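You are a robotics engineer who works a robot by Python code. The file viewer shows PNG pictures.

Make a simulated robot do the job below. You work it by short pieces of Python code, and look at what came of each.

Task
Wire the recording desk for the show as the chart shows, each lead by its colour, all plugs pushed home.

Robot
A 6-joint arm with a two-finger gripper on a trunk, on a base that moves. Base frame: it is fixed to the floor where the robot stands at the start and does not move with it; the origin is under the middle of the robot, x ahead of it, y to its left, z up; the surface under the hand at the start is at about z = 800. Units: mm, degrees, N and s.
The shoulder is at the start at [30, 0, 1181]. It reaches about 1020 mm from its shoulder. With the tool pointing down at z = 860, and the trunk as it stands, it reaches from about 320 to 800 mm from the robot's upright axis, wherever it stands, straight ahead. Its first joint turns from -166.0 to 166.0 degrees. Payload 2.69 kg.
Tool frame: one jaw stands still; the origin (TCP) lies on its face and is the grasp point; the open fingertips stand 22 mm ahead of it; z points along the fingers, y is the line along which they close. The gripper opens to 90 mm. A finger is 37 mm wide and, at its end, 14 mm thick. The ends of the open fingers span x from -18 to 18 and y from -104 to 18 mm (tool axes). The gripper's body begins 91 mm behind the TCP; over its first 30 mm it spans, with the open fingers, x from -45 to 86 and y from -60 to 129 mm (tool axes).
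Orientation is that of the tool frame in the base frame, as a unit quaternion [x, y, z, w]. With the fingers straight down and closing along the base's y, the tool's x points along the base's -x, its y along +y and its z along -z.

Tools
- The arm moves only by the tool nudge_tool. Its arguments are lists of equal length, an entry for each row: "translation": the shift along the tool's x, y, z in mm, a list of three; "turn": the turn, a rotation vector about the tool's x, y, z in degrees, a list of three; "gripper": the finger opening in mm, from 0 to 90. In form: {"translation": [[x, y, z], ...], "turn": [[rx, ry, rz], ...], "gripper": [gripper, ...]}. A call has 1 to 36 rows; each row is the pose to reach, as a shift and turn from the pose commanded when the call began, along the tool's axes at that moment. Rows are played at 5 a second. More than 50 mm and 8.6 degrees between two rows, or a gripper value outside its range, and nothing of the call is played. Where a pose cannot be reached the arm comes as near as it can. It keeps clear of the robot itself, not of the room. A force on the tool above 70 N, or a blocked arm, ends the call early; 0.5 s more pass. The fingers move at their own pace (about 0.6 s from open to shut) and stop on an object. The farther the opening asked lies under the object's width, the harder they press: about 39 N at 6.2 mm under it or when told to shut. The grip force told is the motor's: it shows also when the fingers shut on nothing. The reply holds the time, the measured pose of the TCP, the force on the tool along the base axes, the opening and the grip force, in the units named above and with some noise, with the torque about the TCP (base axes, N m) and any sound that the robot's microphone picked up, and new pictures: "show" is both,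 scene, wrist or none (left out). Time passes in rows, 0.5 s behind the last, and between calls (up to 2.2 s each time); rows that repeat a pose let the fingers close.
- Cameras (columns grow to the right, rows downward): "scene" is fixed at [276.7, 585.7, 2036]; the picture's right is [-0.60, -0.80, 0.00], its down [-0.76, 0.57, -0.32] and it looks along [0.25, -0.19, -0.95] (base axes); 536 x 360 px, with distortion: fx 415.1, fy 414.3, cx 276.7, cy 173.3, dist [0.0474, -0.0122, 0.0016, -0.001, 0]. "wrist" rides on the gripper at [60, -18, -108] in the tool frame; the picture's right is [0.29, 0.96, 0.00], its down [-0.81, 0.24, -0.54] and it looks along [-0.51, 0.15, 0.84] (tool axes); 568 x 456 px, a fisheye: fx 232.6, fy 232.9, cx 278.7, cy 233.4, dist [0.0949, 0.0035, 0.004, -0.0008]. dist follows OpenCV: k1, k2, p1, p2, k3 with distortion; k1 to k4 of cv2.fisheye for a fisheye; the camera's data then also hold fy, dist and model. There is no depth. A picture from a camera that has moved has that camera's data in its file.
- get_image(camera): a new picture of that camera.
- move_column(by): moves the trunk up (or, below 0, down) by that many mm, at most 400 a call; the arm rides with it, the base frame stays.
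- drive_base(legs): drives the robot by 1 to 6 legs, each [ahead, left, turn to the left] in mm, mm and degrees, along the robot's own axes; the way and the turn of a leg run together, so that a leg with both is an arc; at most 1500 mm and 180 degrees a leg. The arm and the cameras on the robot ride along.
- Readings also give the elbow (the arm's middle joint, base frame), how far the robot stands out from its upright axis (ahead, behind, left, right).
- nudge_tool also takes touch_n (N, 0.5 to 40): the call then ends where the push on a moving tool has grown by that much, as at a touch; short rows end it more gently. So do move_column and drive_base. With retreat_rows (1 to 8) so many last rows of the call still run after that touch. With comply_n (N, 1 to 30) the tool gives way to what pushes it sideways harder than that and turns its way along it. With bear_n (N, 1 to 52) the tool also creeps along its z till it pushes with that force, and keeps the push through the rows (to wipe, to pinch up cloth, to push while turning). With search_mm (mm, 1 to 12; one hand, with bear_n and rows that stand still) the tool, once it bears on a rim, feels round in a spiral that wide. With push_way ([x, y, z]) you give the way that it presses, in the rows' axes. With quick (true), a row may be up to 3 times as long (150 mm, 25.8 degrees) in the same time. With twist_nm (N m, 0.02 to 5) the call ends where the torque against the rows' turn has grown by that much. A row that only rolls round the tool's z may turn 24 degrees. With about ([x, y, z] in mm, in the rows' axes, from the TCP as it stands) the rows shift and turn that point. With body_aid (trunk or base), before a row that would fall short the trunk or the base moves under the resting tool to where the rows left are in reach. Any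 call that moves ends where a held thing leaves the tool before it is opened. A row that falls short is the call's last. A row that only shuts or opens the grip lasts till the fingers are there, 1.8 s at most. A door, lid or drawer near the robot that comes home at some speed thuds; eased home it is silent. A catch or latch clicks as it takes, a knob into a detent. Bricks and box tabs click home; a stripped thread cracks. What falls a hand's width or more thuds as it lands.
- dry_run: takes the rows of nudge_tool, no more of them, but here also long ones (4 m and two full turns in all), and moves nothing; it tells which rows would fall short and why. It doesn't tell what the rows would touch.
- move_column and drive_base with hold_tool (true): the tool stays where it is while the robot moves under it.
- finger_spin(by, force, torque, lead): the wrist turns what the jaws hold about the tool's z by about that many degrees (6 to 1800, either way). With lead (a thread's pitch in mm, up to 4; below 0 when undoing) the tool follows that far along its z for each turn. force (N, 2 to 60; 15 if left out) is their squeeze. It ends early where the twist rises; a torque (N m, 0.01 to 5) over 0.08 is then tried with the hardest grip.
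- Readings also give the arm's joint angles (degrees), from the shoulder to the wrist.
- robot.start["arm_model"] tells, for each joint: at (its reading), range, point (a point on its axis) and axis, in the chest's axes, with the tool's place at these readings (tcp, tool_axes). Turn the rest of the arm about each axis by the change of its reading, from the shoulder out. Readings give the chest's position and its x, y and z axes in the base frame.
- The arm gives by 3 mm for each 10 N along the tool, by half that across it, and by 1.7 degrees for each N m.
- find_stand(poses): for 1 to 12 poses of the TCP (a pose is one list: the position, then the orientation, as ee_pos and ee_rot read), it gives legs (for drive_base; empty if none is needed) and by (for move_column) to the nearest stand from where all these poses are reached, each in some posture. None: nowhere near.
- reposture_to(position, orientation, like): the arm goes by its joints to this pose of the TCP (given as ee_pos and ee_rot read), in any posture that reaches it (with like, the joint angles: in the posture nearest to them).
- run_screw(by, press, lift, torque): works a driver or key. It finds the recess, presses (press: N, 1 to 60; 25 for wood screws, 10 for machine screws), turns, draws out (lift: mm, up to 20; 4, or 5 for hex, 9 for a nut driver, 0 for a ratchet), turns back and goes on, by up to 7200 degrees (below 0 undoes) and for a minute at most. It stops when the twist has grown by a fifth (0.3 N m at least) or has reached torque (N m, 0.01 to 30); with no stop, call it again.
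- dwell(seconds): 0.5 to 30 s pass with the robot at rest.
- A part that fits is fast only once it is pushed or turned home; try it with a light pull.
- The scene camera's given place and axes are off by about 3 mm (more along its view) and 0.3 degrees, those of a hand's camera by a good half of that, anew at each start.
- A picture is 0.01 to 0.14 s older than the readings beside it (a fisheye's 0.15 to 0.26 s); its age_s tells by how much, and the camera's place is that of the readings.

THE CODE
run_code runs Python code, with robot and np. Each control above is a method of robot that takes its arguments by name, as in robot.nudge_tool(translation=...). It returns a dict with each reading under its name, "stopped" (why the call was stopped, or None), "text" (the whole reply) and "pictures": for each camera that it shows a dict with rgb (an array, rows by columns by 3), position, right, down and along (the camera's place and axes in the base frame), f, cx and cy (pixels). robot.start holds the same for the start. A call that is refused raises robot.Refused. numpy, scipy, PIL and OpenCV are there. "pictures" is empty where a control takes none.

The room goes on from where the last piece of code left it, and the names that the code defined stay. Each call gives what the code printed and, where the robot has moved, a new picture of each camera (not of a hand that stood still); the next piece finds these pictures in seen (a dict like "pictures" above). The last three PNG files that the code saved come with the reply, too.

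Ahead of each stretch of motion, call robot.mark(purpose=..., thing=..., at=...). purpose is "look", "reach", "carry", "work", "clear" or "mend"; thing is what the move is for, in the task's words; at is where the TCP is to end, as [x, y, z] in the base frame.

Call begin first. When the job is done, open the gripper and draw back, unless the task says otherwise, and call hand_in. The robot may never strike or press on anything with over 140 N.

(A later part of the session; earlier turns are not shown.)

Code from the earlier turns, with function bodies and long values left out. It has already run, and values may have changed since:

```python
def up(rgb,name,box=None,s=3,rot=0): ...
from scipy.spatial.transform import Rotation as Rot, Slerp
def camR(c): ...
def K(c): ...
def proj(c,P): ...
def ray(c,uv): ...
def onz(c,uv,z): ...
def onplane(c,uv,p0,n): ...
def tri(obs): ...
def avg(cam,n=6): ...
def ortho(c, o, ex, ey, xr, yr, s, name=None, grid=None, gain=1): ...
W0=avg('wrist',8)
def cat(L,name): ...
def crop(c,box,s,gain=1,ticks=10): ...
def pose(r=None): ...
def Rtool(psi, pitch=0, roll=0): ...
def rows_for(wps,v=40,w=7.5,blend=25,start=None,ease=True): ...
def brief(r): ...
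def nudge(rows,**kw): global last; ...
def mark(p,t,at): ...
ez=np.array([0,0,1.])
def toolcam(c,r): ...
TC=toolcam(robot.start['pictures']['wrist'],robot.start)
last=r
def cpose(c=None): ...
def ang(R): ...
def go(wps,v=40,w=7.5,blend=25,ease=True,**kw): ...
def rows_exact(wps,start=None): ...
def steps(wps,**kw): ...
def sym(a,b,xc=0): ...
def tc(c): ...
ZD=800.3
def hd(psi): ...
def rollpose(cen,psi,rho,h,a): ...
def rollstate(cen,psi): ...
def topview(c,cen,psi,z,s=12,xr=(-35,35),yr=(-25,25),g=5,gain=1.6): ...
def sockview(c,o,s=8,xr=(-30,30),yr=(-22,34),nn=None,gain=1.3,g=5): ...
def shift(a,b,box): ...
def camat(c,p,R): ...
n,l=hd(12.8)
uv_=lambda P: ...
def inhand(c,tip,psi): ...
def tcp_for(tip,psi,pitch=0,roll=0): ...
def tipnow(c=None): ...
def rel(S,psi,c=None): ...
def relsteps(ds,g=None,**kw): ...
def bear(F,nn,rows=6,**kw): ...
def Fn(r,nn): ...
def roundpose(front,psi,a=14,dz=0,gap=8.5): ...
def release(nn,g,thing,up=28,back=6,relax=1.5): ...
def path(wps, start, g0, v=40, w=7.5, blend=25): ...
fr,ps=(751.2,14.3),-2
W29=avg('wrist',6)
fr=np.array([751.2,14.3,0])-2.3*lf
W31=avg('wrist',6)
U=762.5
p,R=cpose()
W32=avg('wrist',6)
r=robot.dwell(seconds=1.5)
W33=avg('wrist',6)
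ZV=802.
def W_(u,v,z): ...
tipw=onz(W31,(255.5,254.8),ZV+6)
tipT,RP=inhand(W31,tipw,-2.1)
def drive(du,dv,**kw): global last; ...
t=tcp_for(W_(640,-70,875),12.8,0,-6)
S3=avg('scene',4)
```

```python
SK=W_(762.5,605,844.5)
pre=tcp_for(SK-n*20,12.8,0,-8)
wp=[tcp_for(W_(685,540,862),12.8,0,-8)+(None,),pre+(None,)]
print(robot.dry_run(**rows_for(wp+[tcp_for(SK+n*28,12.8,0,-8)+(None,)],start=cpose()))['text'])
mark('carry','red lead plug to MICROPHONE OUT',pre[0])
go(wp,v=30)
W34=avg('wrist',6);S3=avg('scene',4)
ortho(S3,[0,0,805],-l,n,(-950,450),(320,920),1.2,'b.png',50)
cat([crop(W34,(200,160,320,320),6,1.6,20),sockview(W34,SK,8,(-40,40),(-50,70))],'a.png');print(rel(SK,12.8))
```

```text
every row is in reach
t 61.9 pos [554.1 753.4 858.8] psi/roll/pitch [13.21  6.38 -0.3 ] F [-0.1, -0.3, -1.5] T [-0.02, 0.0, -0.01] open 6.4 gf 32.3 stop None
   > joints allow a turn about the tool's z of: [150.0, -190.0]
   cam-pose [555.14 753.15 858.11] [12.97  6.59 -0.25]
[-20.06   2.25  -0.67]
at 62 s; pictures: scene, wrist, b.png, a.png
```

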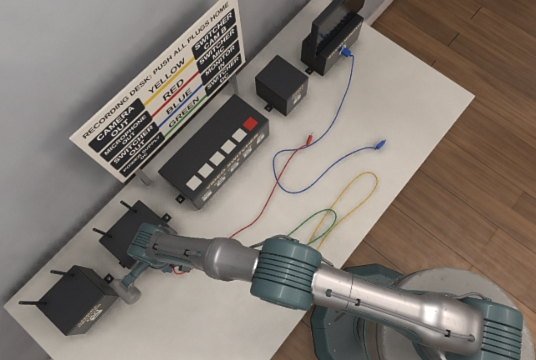

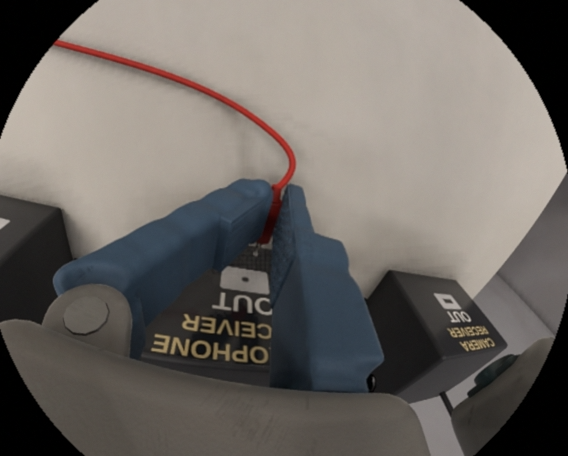

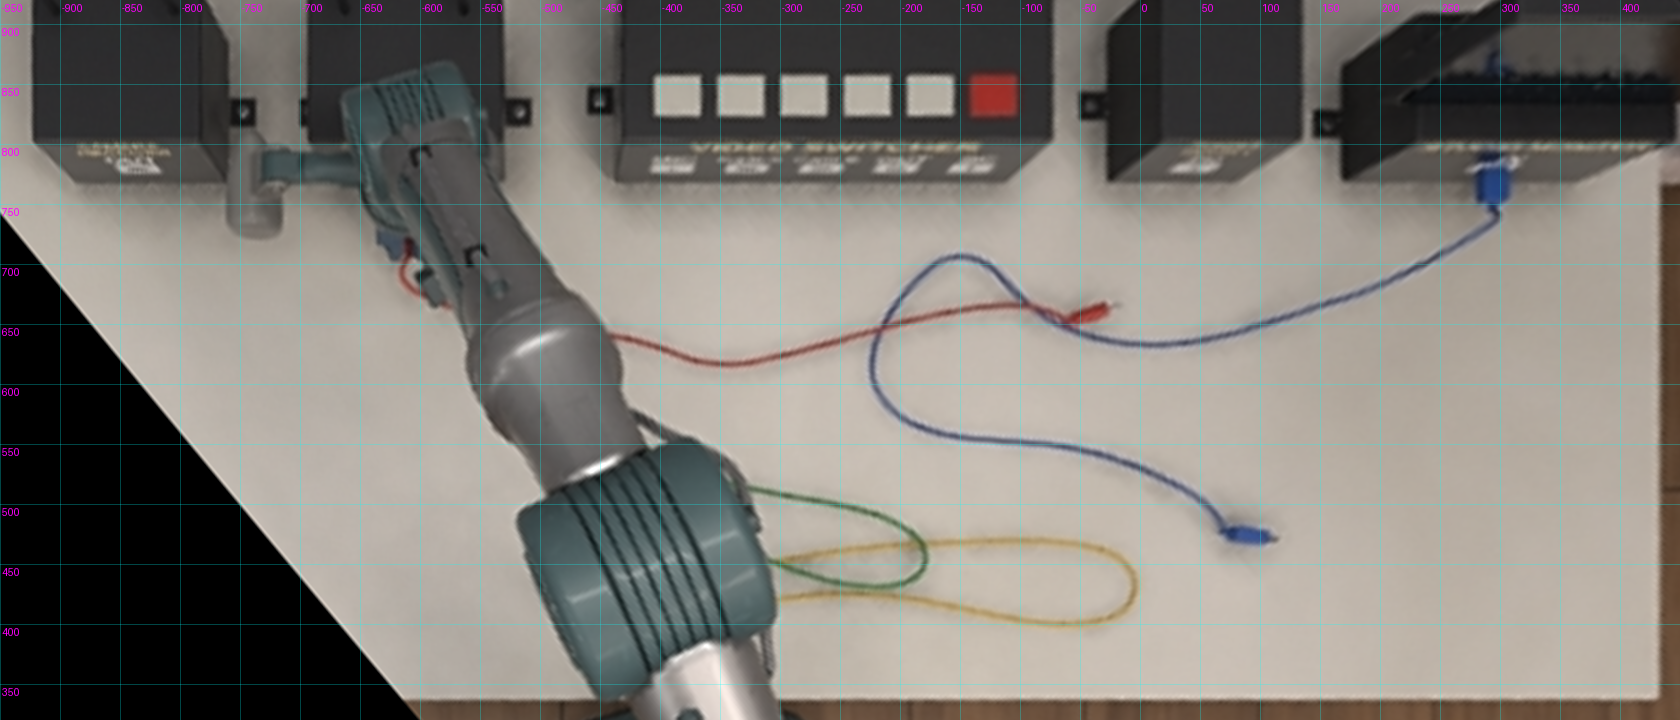

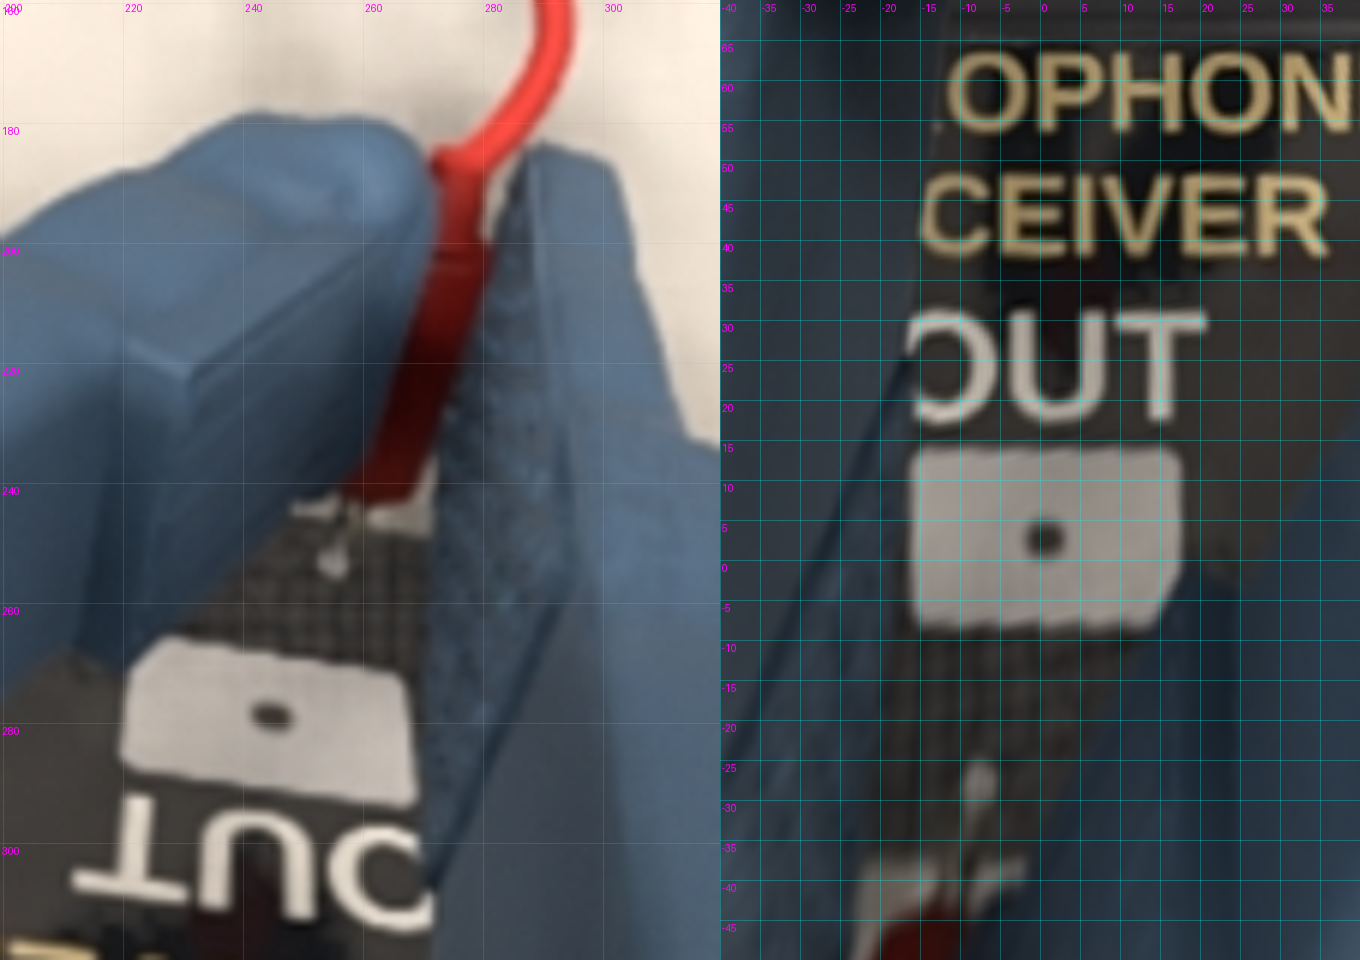

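```python
tipT=onz(TC,(255,255.2),13.5);print(tipT)
S=SK+n*1.5-l*0.3+ez*1.25
print(rel(S,12.8))
wp=[tcp_for(S+n*d,12.8,0,-8)+(None,) for d in(-14,-8,-4,-2,0,2,4,6,8)]
mark('work','red lead plug into MICROPHONE OUT',wp[-1][0])
steps(wp,touch_n=4);print(rel(S,12.8))
W35=avg('wrist',6)
cat([crop(W35,(220,190,300,290),8,1.8,20),sockview(W35,S,12,(-30,30),(-35,30),gain=1.8)],'a.png')
```

```text
[-34.66  -6.15  13.5 ]
[-21.18   2.3   -1.9 ]
t 64.6 pos [579.8 757.6 858.7] psi/roll/pitch [12.88  6.13 -0.12] F [-0.1, 2.4, -0.5] T [0.05, 0.04, 0.11] open 6.4 gf 32.1 stop stopped in row 9: the force on the tool changed by as much as was asked; the commanded pose now lies on the row's line, as far along as the tool got
   > joints allow a turn about the tool's z of: [150.0, -190.0]
   > stopped in row 9: the force on the tool changed by as much as was asked; the commanded pose now lies on the row's line, as far along as the tool got
   cam-pose [580.17 757.17 858.94] [12.71  6.29  0.03]
[ 4.16  0.43 -0.88]
at 65 s; pictures: scene, wrist, a.png
```

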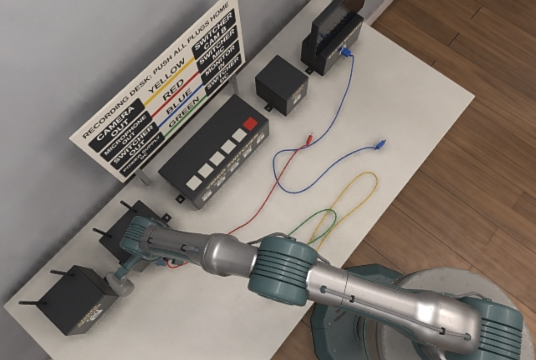

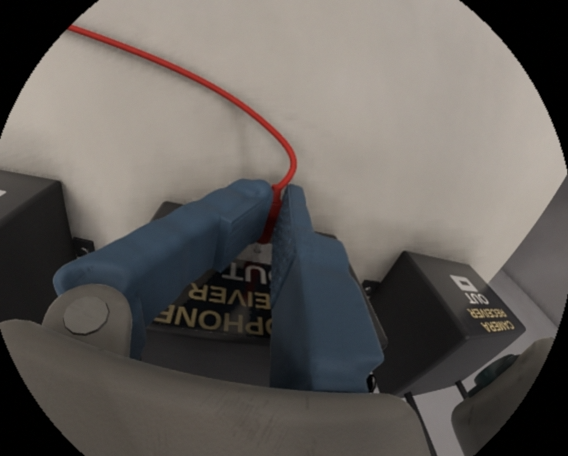

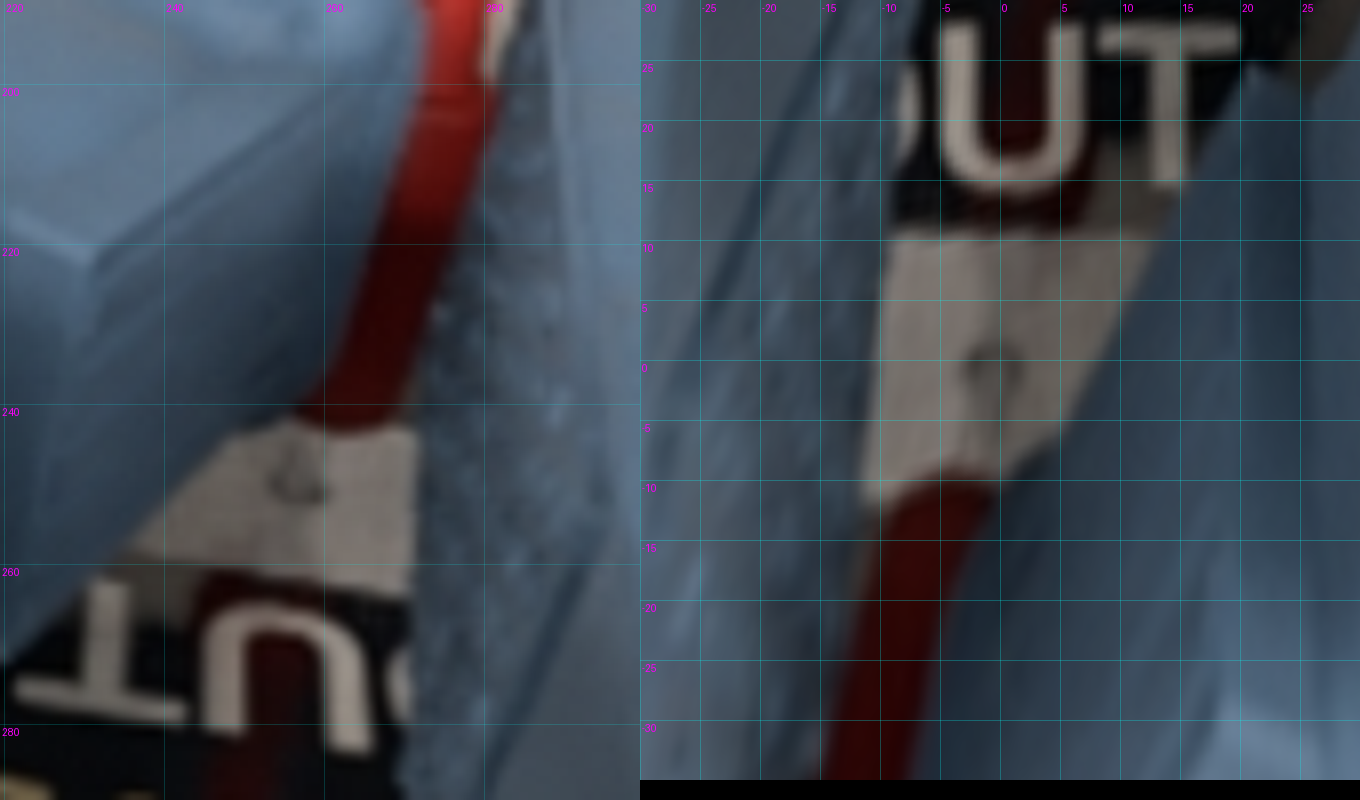

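```python
mark('work','red lead plug into MICROPHONE OUT',cpose()[0]+n*10)
r=bear(20,n,7);print(rel(S,12.8))
W36=avg('wrist',6)
cat([crop(W36,(220,190,300,290),8,1.8,20),sockview(W36,S,12,(-30,30),(-35,30),gain=1.8)],'a.png')
```

```text
t 66.4 pos [590.  757.9 859.2] psi/roll/pitch [12.6   5.85 -0.74] F [-18.6, -3.4, 4.8] T [-0.07, 0.17, -0.01] open 6.1 gf 32.6 stop None
   > mean force: [-10.38, -0.53, 3.45]
   > joints allow a turn about the tool's z of: [150.0, -190.0]
   > heard: snap
   cam-pose [589.33 758.63 859.51] [12.44  6.08 -0.67]
[13.24 -0.34 -0.72]
at 66 s; pictures: scene, wrist, a.png
```

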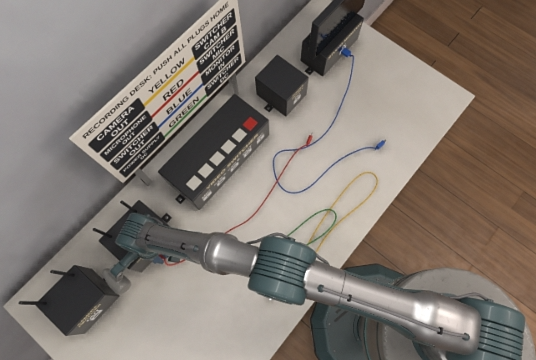

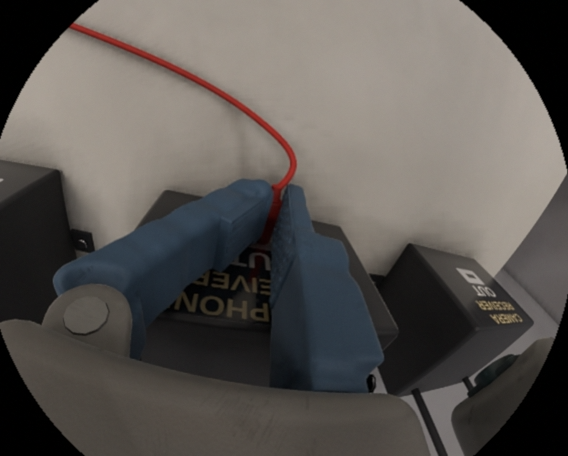

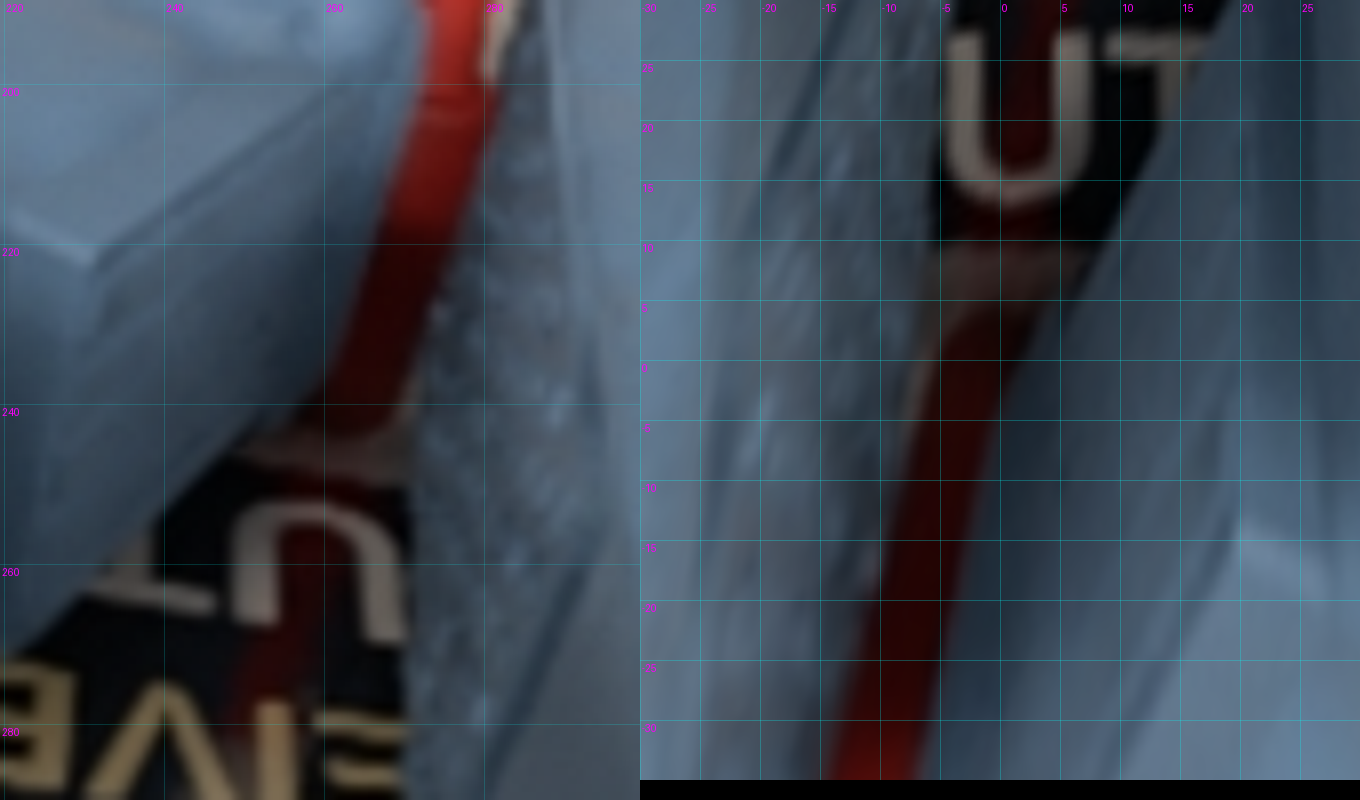

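```python
def pulltest(thing,want=2.5):
    F0=float(np.array(last['wrist_force'])@n);A=avg('wrist',3)
    mark('work',thing+' (light pull)',cpose()[0])
    d=-F0/3.0
    r=relsteps([-n*d*.5,-n*d,-n*d,-n*d]);F1=Fn(r,n);k=max((F1-F0)/d,2.5)
    if F1<1.5:
        d=min((want-F1)/k,4);r=relsteps([-n*d,-n*d,-n*d]);F1=Fn(r,n)
    B=avg('wrist',3);print('pull',F1,'k',k,'label shift px',shift(A,B,(238,248,268,280)))
pulltest('red lead plug')
```

```text
t 67.2 pos [589.9 757.8 859. ] psi/roll/pitch [12.87  6.14 -0.23] F [-1.8, 4.0, 0.5] T [0.08, 0.1, 0.14] open 6.1 gf 31.9 stop None
   > mean force: [-3.39, 4.49, 1.24]
   > joints allow a turn about the tool's z of: [150.0, -190.0]
   cam-pose [589.86 758.9  859.11] [12.71  6.29 -0.19]
t 67.9 pos [589.8 757.7 859. ] psi/roll/pitch [12.88  6.13 -0.12] F [1.7, 4.4, -1.9] T [0.04, 0.04, 0.13] open 6.1 gf 32.1 stop None
   > mean force: [1.17, 5.0, -1.08]
   > joints allow a turn about the tool's z of: [150.0, -190.0]
   cam-pose [590.75 759.17 859.68] [12.71  6.3  -0.03]
pull 2.2486672326348454 k 2.6330001094347657 label shift px [0.03 0.32]
at 68 s; pictures: scene, wrist
```

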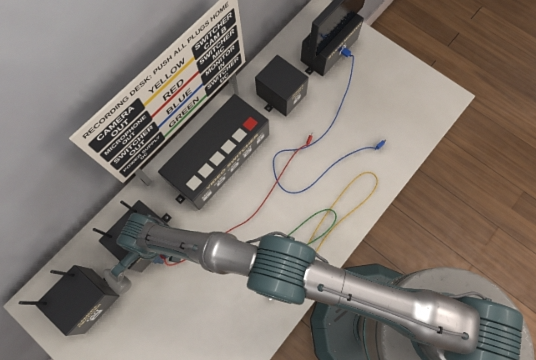

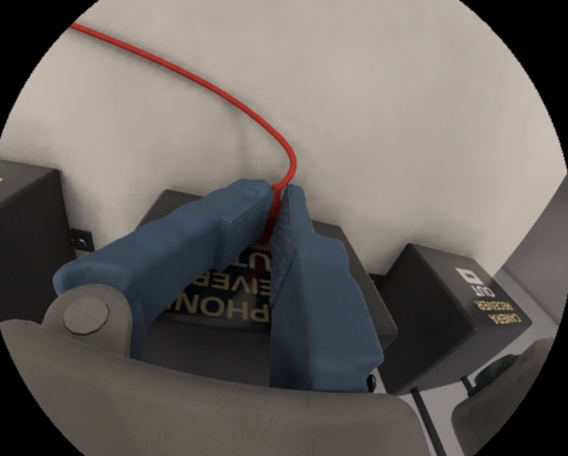

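```python
def release(nn,g,thing,up=28,back=6):
    p,R=cpose();lf=np.cross(ez,nn);F=np.array(last.get('mean force',last['wrist_force']));p=p+F/3.0
    mark('clear',thing,p+lf*3+ez*up-nn*back)
    return [(p,R,g),(p+lf*1,R,g),(p+lf*3+ez*4,R,g),(p+lf*3+ez*up*0.5-nn*back*0.3,R,g),(p+lf*3+ez*up-nn*back,R,g)]
steps(release(n,19,'red lead plug'))
W37=avg('wrist',4)
fr,ps=W_(658,28,0),-57
t=roundpose(fr,ps,a=8,dz=35)
mark('reach','red lead plug',t[0])
go([(W_(670,520,905),None,None),(W_(650,120,890),t[1],None),t+(None,)],v=42,blend=40)
W38=avg('wrist',6)
cat([crop(W37,(200,160,320,300),5,1.6,20),topview(W38,fr,ps,ZV+6,10,(-70,35),(-40,30))],'a.png')
```

```text
t 69.4 pos [581.6 760.6 886. ] psi/roll/pitch [12.88  6.13 -0.12] F [-0.8, 0.3, 0.0] T [0.01, 0.01, 0.02] open 19.2 gf 0.1 stop None
   > joints allow a turn about the tool's z of: [150.0, -190.0]
   cam-pose [580.51 760.24 885.95] [12.76  6.26 -0.04]
t 73.6 pos [631.9 191.6 859.6] psi/roll/pitch [-56.74   8.    -0.15] F [-0.5, -0.4, 0.1] T [-0.02, -0.03, 0.02] open 19.2 gf 0.0 stop None
   > joints allow a turn about the tool's z of: [130.0, -210.0]
   cam-pose [633.13 192.84 858.88] [-57.06   8.14  -0.05]
at 74 s; pictures: scene, wrist, a.png
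```

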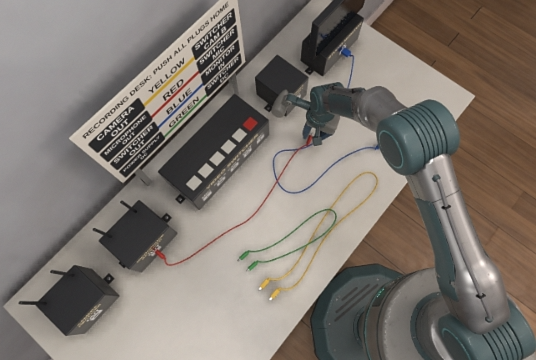

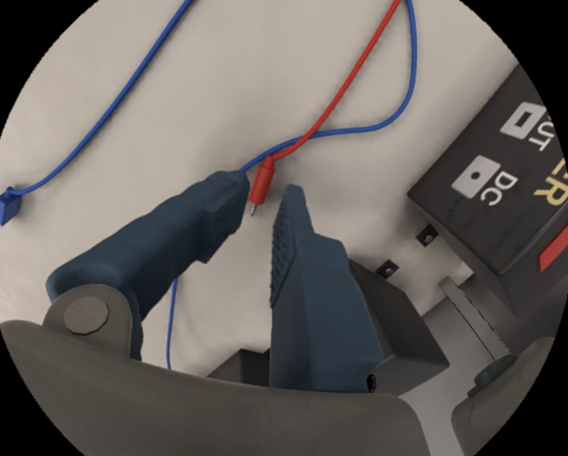

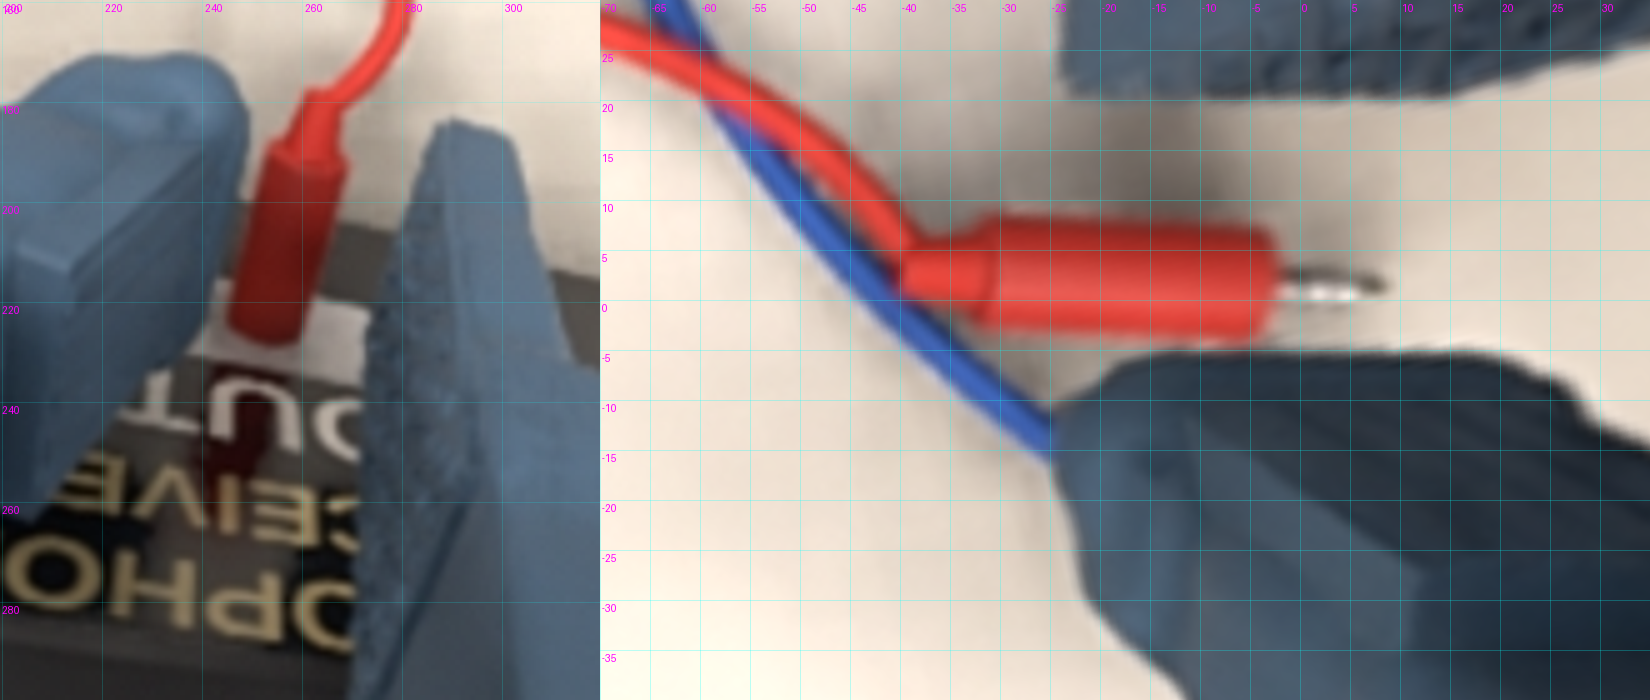

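```python
f,lf=hd(ps);fr=fr-4.2*f+1.6*lf;ps=-59.5
t=roundpose(fr,ps,a=12,gap=8.3)
mark('reach','red lead plug',t[0])
steps([(t[0]+ez*d,t[1],16) for d in(27,18,11,6,3,1,-0.5,-2)],touch_n=4)
W39=avg('wrist',4)
cat([crop(W39,(200,160,320,300),5,1.6,20),topview(W39,fr,ps,ZV+6,12,(-45,25))],'a.png');print(t[0])
```

```text
t 76.5 pos [627.4 199.5 824. ] psi/roll/pitch [-59.43  11.56  -0.12] F [-0.1, 0.6, 2.5] T [-0.01, 0.03, 0.02] open 16.1 gf 0.1 stop stopped in row 8: the force on the tool changed by as much as was asked; the commanded pose now lies on the row's line, as far along as the tool got
   > joints allow a turn about the tool's z of: [140.0, -200.0]
   > stopped in row 8: the force on the tool changed by as much as was asked; the commanded pose now lies on the row's line, as far along as the tool got
   cam-pose [626.92 200.14 823.43] [-59.52  11.75   0.09]
[628.24 198.16 822.21]
at 77 s; pictures: scene, wrist, a.png
```

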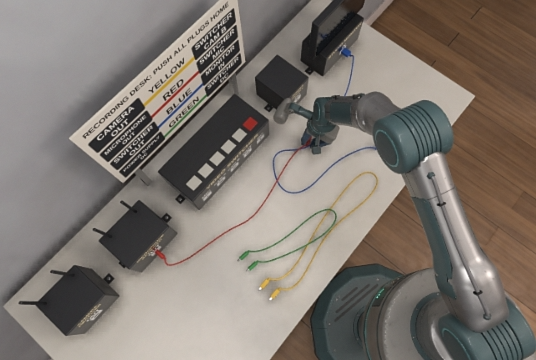

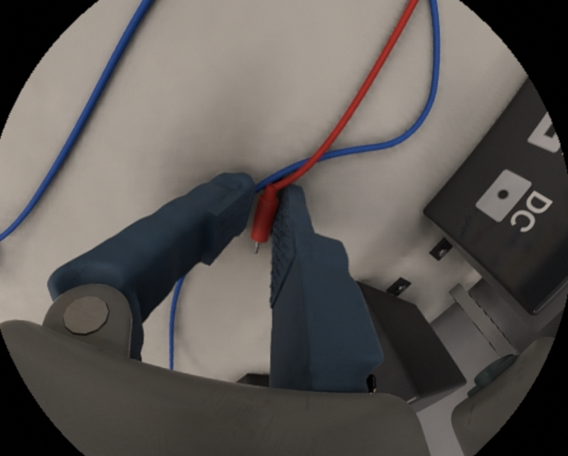

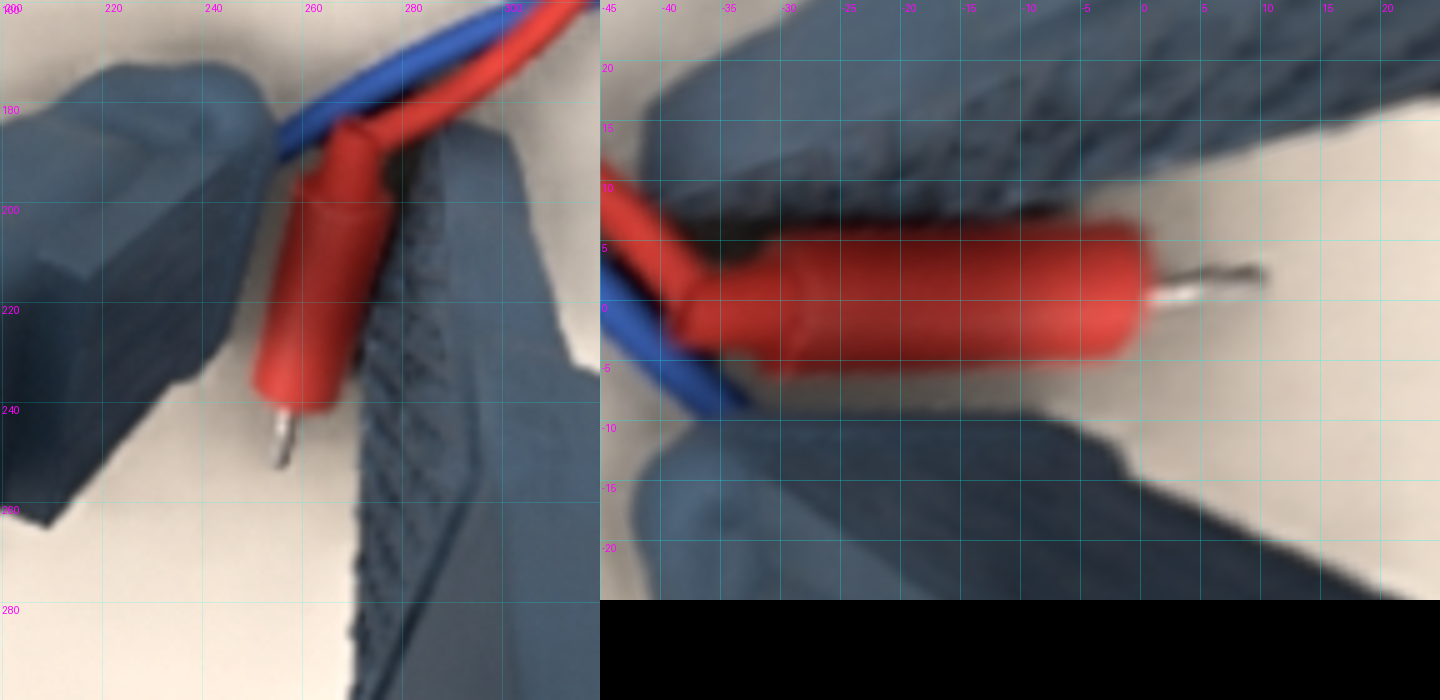

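```python
p,R=cpose();R2=Rot.from_rotvec(hd(ps)[0]*2.5,degrees=True)*R
q=p+R.apply([0,0,20])-R2.apply([0,0,20])
steps([(p-ez*0.6,R,11),(q-ez*1.5,R2,11),(q-ez*1.5,R2,2)])
W40=avg('wrist',6)
mark('carry','red lead plug to SWITCHER MIC',W_(708,400,858))
relsteps([ez*5+n*1,ez*14+n*4,ez*20+n*8])
W41=avg('wrist',6)
cat([crop(W,(220,170,300,270),7,1.8,20) for W in(W33,W40,W41)],'a.png')
```

```text
t 78.0 pos [625.7 199.5 821.1] psi/roll/pitch [-59.45  14.35  -0.12] F [-0.6, 0.4, 2.5] T [0.02, 0.01, 0.02] open 5.7 gf 35.1 stop None
   > joints allow a turn about the tool's z of: [150.0, -190.0]
   cam-pose [626.02 200.11 821.53] [-59.73  14.58   0.1 ]
t 81.4 pos [633.1 201.5 841.4] psi/roll/pitch [-59.49  14.41  -0.03] F [0.4, -0.3, 0.8] T [-0.01, 0.0, 0.02] open 5.1 gf 34.1 stop None
   > joints allow a turn about the tool's z of: [140.0, -190.0]
   cam-pose [634.86 201.87 841.74] [-59.66  14.55   0.04]
at 85 s; pictures: scene, wrist, a.png
```

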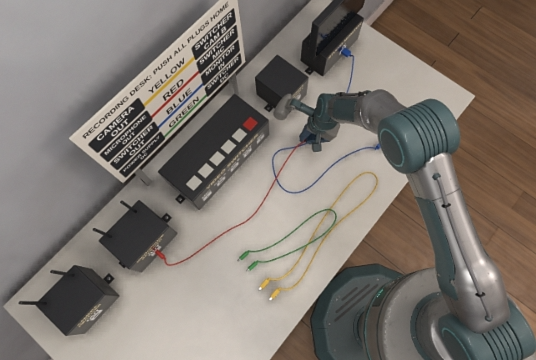

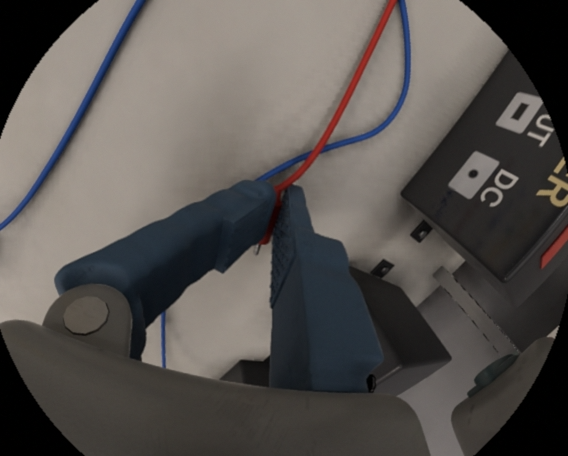

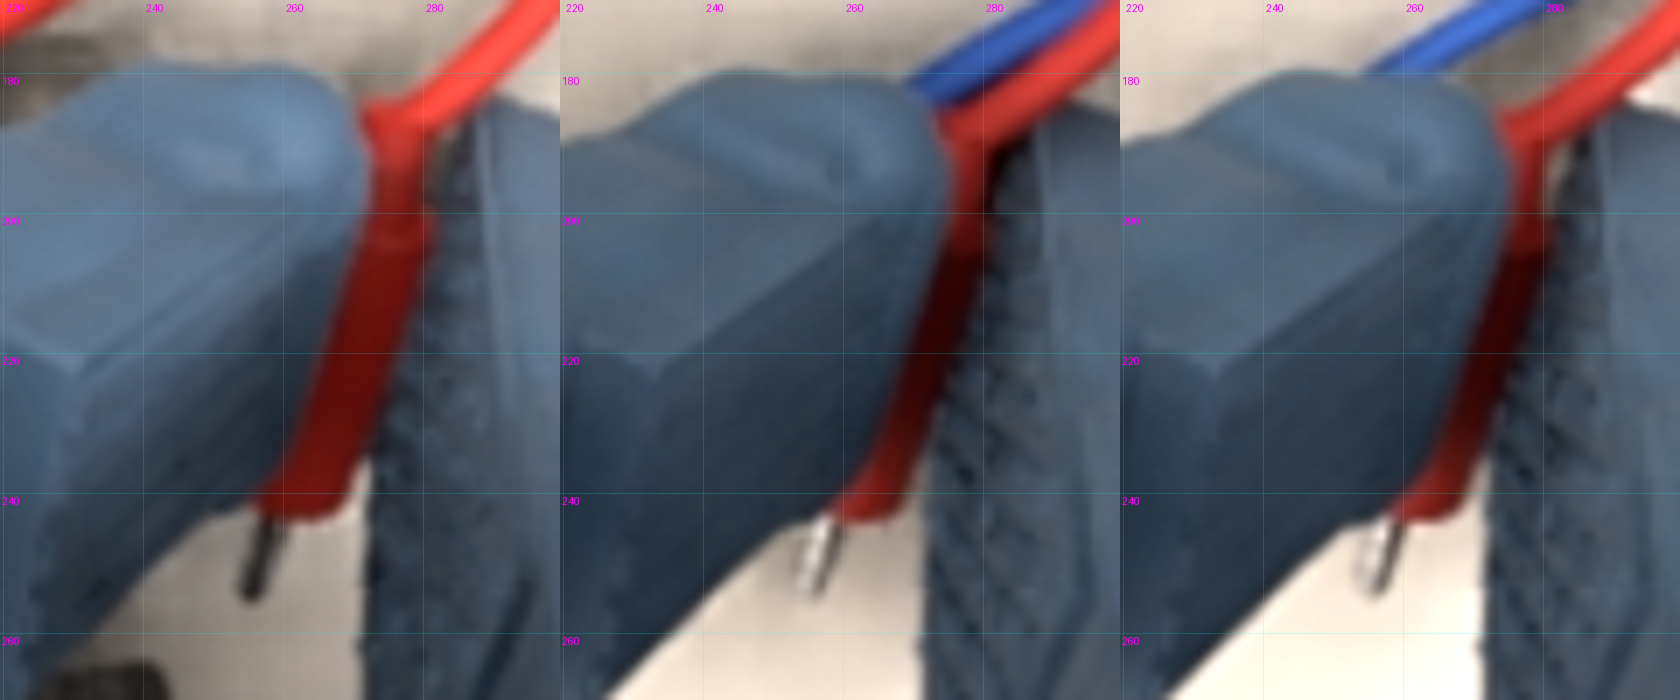

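```python
W42=avg('wrist',2);sh=shift(W41,W42,(235,175,280,256));print(sh)
if np.abs(sh).max()<0.5:
    tipT=onz(TC,(255.2,254.8),14.3)
    SK=W_(763,395,845)
    pre=tcp_for(SK-n*20,12.8,0,-8)
    wp=[tcp_for(W_(715,90,850),-30,0,-4)+(None,),tcp_for(W_(740,210,850),5,0,-8)+(None,),tcp_for(W_(738,350,847),12.8,0,-8)+(None,),pre+(None,)]
    mark('carry','red lead plug to SWITCHER MIC',pre[0])
    go(wp,v=30)
    W43=avg('wrist',5);S3=avg('scene',3)
    ortho(S3,[0,0,805],-l,n,(-950,450),(320,920),1.2,'b.png',50)
    cat([crop(W43,(200,160,320,320),6,1.6,20),sockview(W43,SK,8,(-40,40),(-50,70))],'a.png');print(rel(SK,12.8))
```

```text
[0.   0.01]
t 88.1 pos [634.1 394.  862.8] psi/roll/pitch [ 6.51  6.   -0.58] F [0.1, 0.3, 0.3] T [0.03, 0.04, 0.03] open 2.0 gf 0.0 stop stopped in row 11: the held thing left the tool; the commanded pose is now the measured one
   > joints allow a turn about the tool's z of: [180.0, -160.0]
   > stopped in row 11: the held thing left the tool; the commanded pose is now the measured one
   cam-pose [633.72 393.58 862.62] [ 6.36  6.26 -0.46]
[ -23.74 -159.87    2.48]
at 88 s; pictures: scene, wrist, b.png, a.png
```

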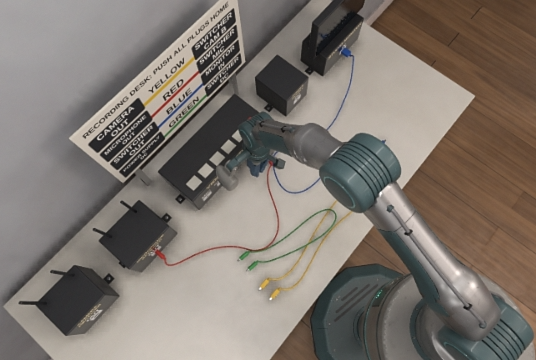

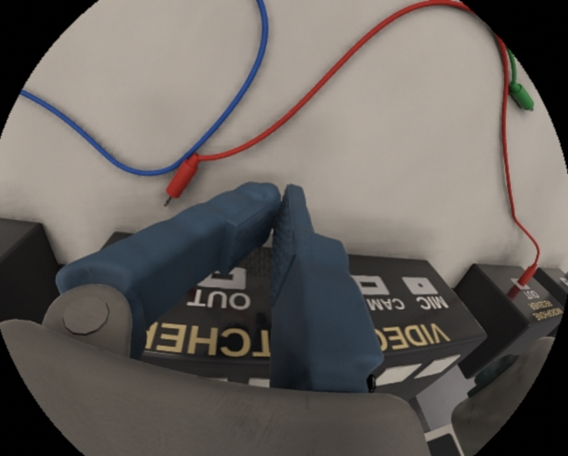

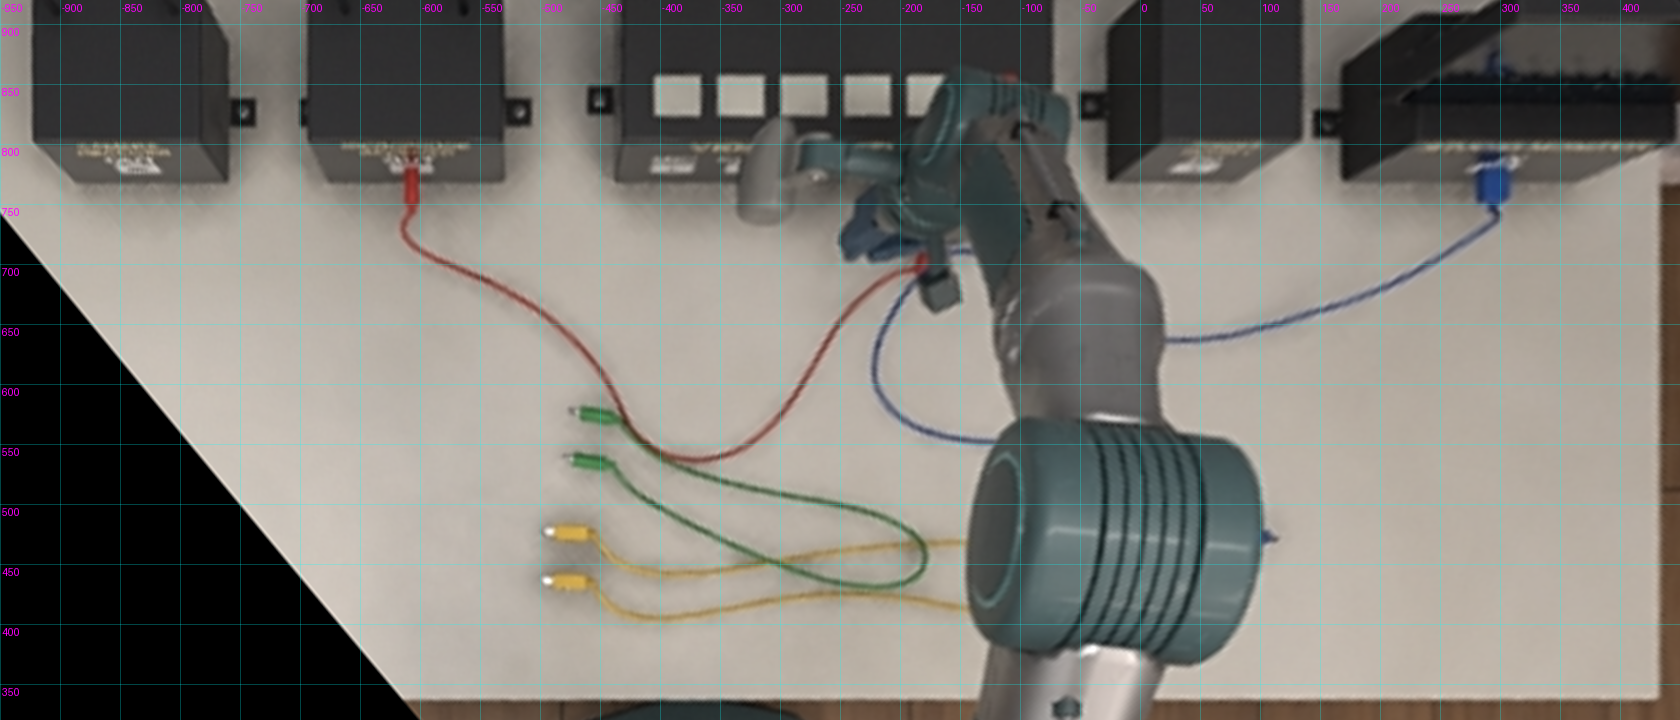

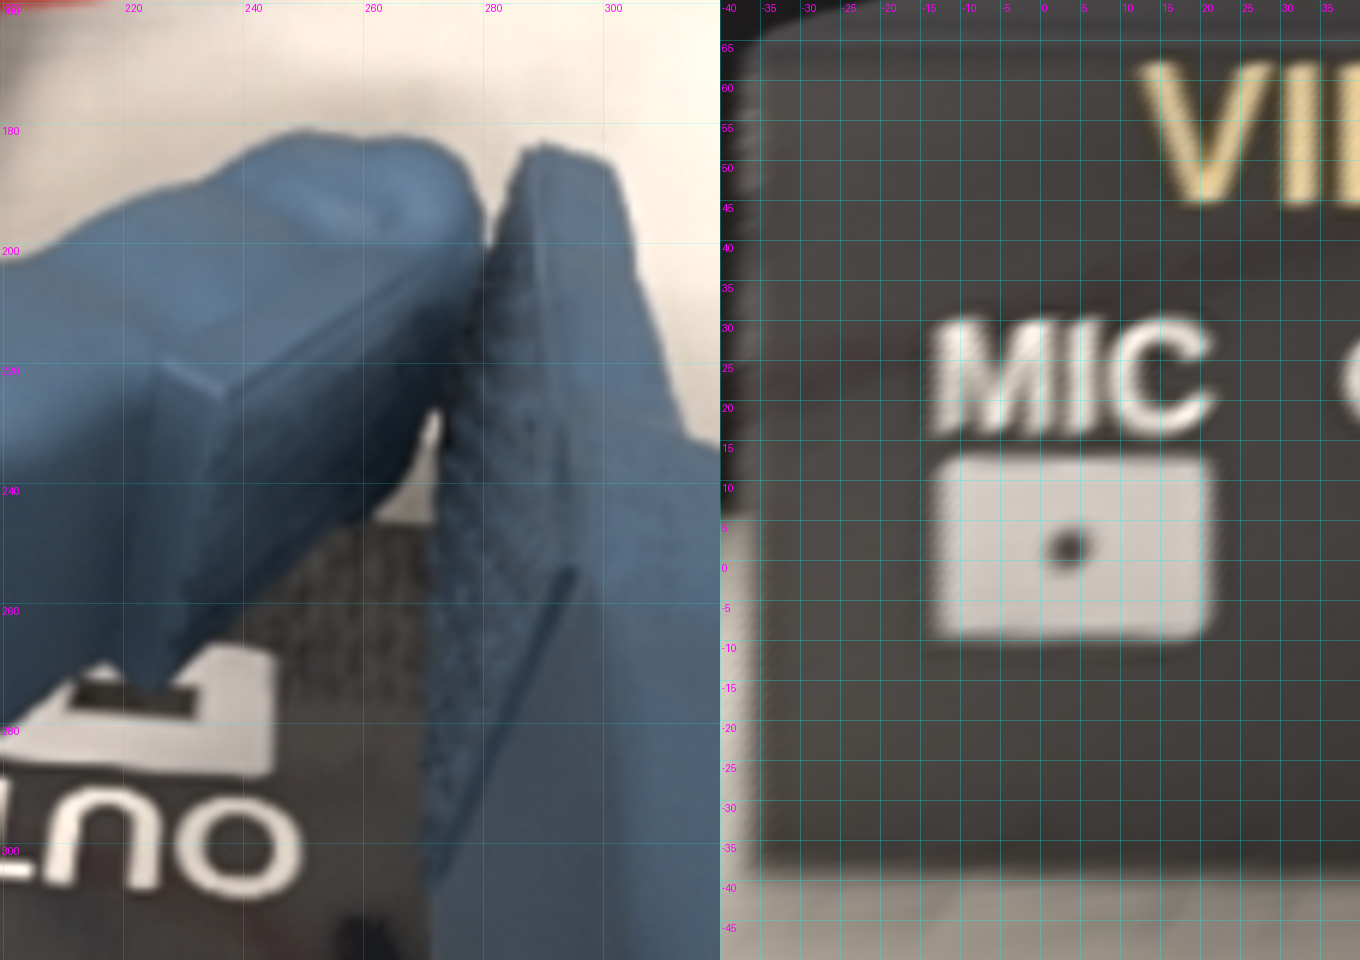

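```python
W44=avg('wrist',5)
ortho(W44,[0,0,ZV+6],-l,n,(-230,-110),(660,770),9,'a.png',10,1.3)
print(uv_(onz(W44,(165,206),ZV+6)),uv_(onz(W44,(195,154.5),ZV+6)))
```

```text
[731.12 163.91 808.  ] [688.56 186.94 808.  ]
at 88 s; pictures: a.png
```

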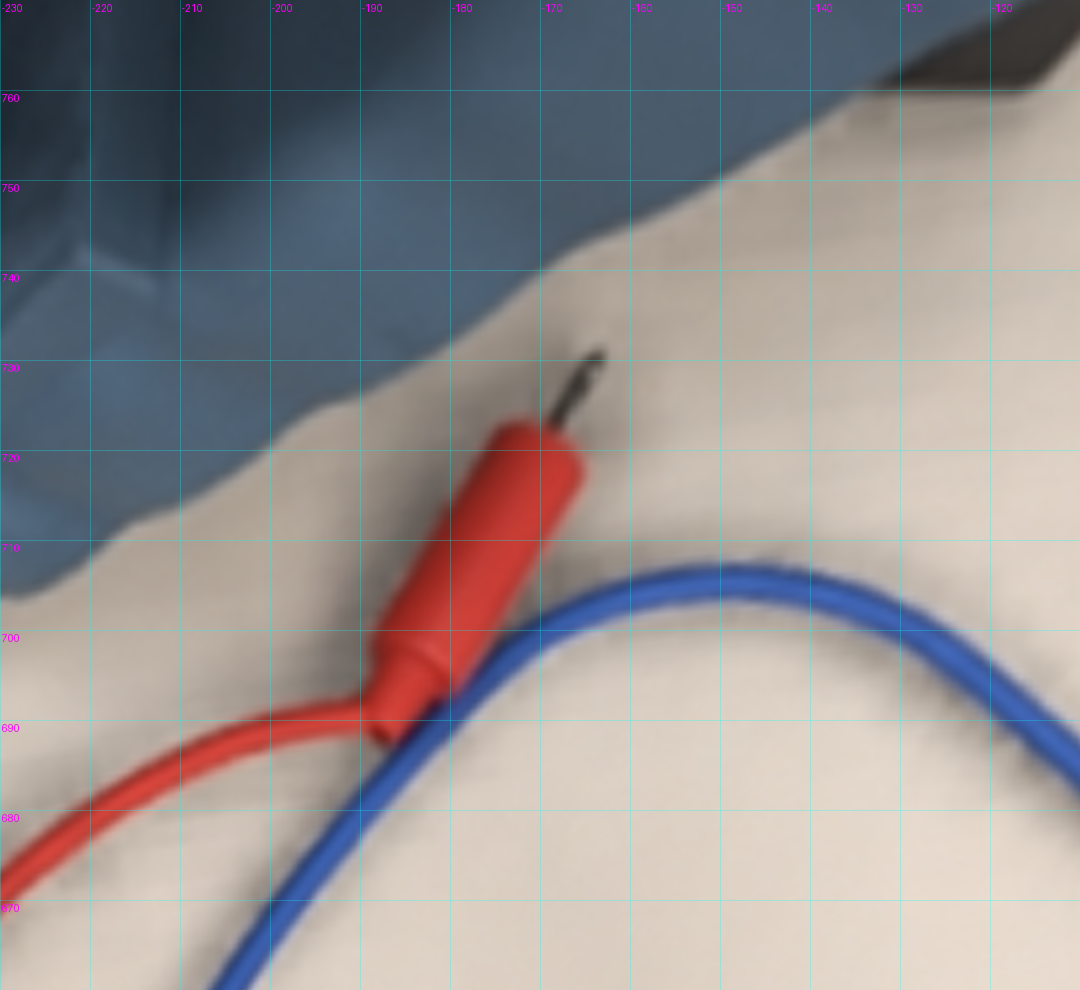

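```python
def epose(front,psi,lat,h,a,back=20.5):
    f,lf=hd(psi);E=np.array([front[0],front[1],ZD+h])-back*f+lat*lf;R=Rtool(psi,0,a)
    return E-R.apply([0,0,22]),R
fr,ps=W_(719,170.5,0),-15.6
mark('mend','red lead plug',epose(fr,ps,10.5,6,18)[0])
go([epose(fr,ps,10.5,28,18)+(14.5,),epose(fr,ps,10.5,16,18)+(14.5,)],v=22,blend=8)
W45=avg('wrist',4)
topview(W45,fr,ps,ZV+6,12,(-50,25)).save('a.png')
```

```text
t 90.4 pos [644.6 332.8 835.7] psi/roll/pitch [-15.55  18.02   0.21] F [-0.5, 1.1, 0.5] T [-0.02, -0.02, -0.01] open 12.8 gf 0.1 stop None
   > joints allow a turn about the tool's z of: [180.0, -160.0]
   cam-pose [645.   332.94 836.9 ] [-15.68  18.09   0.24]
at 90 s; pictures: scene, wrist, a.png
```

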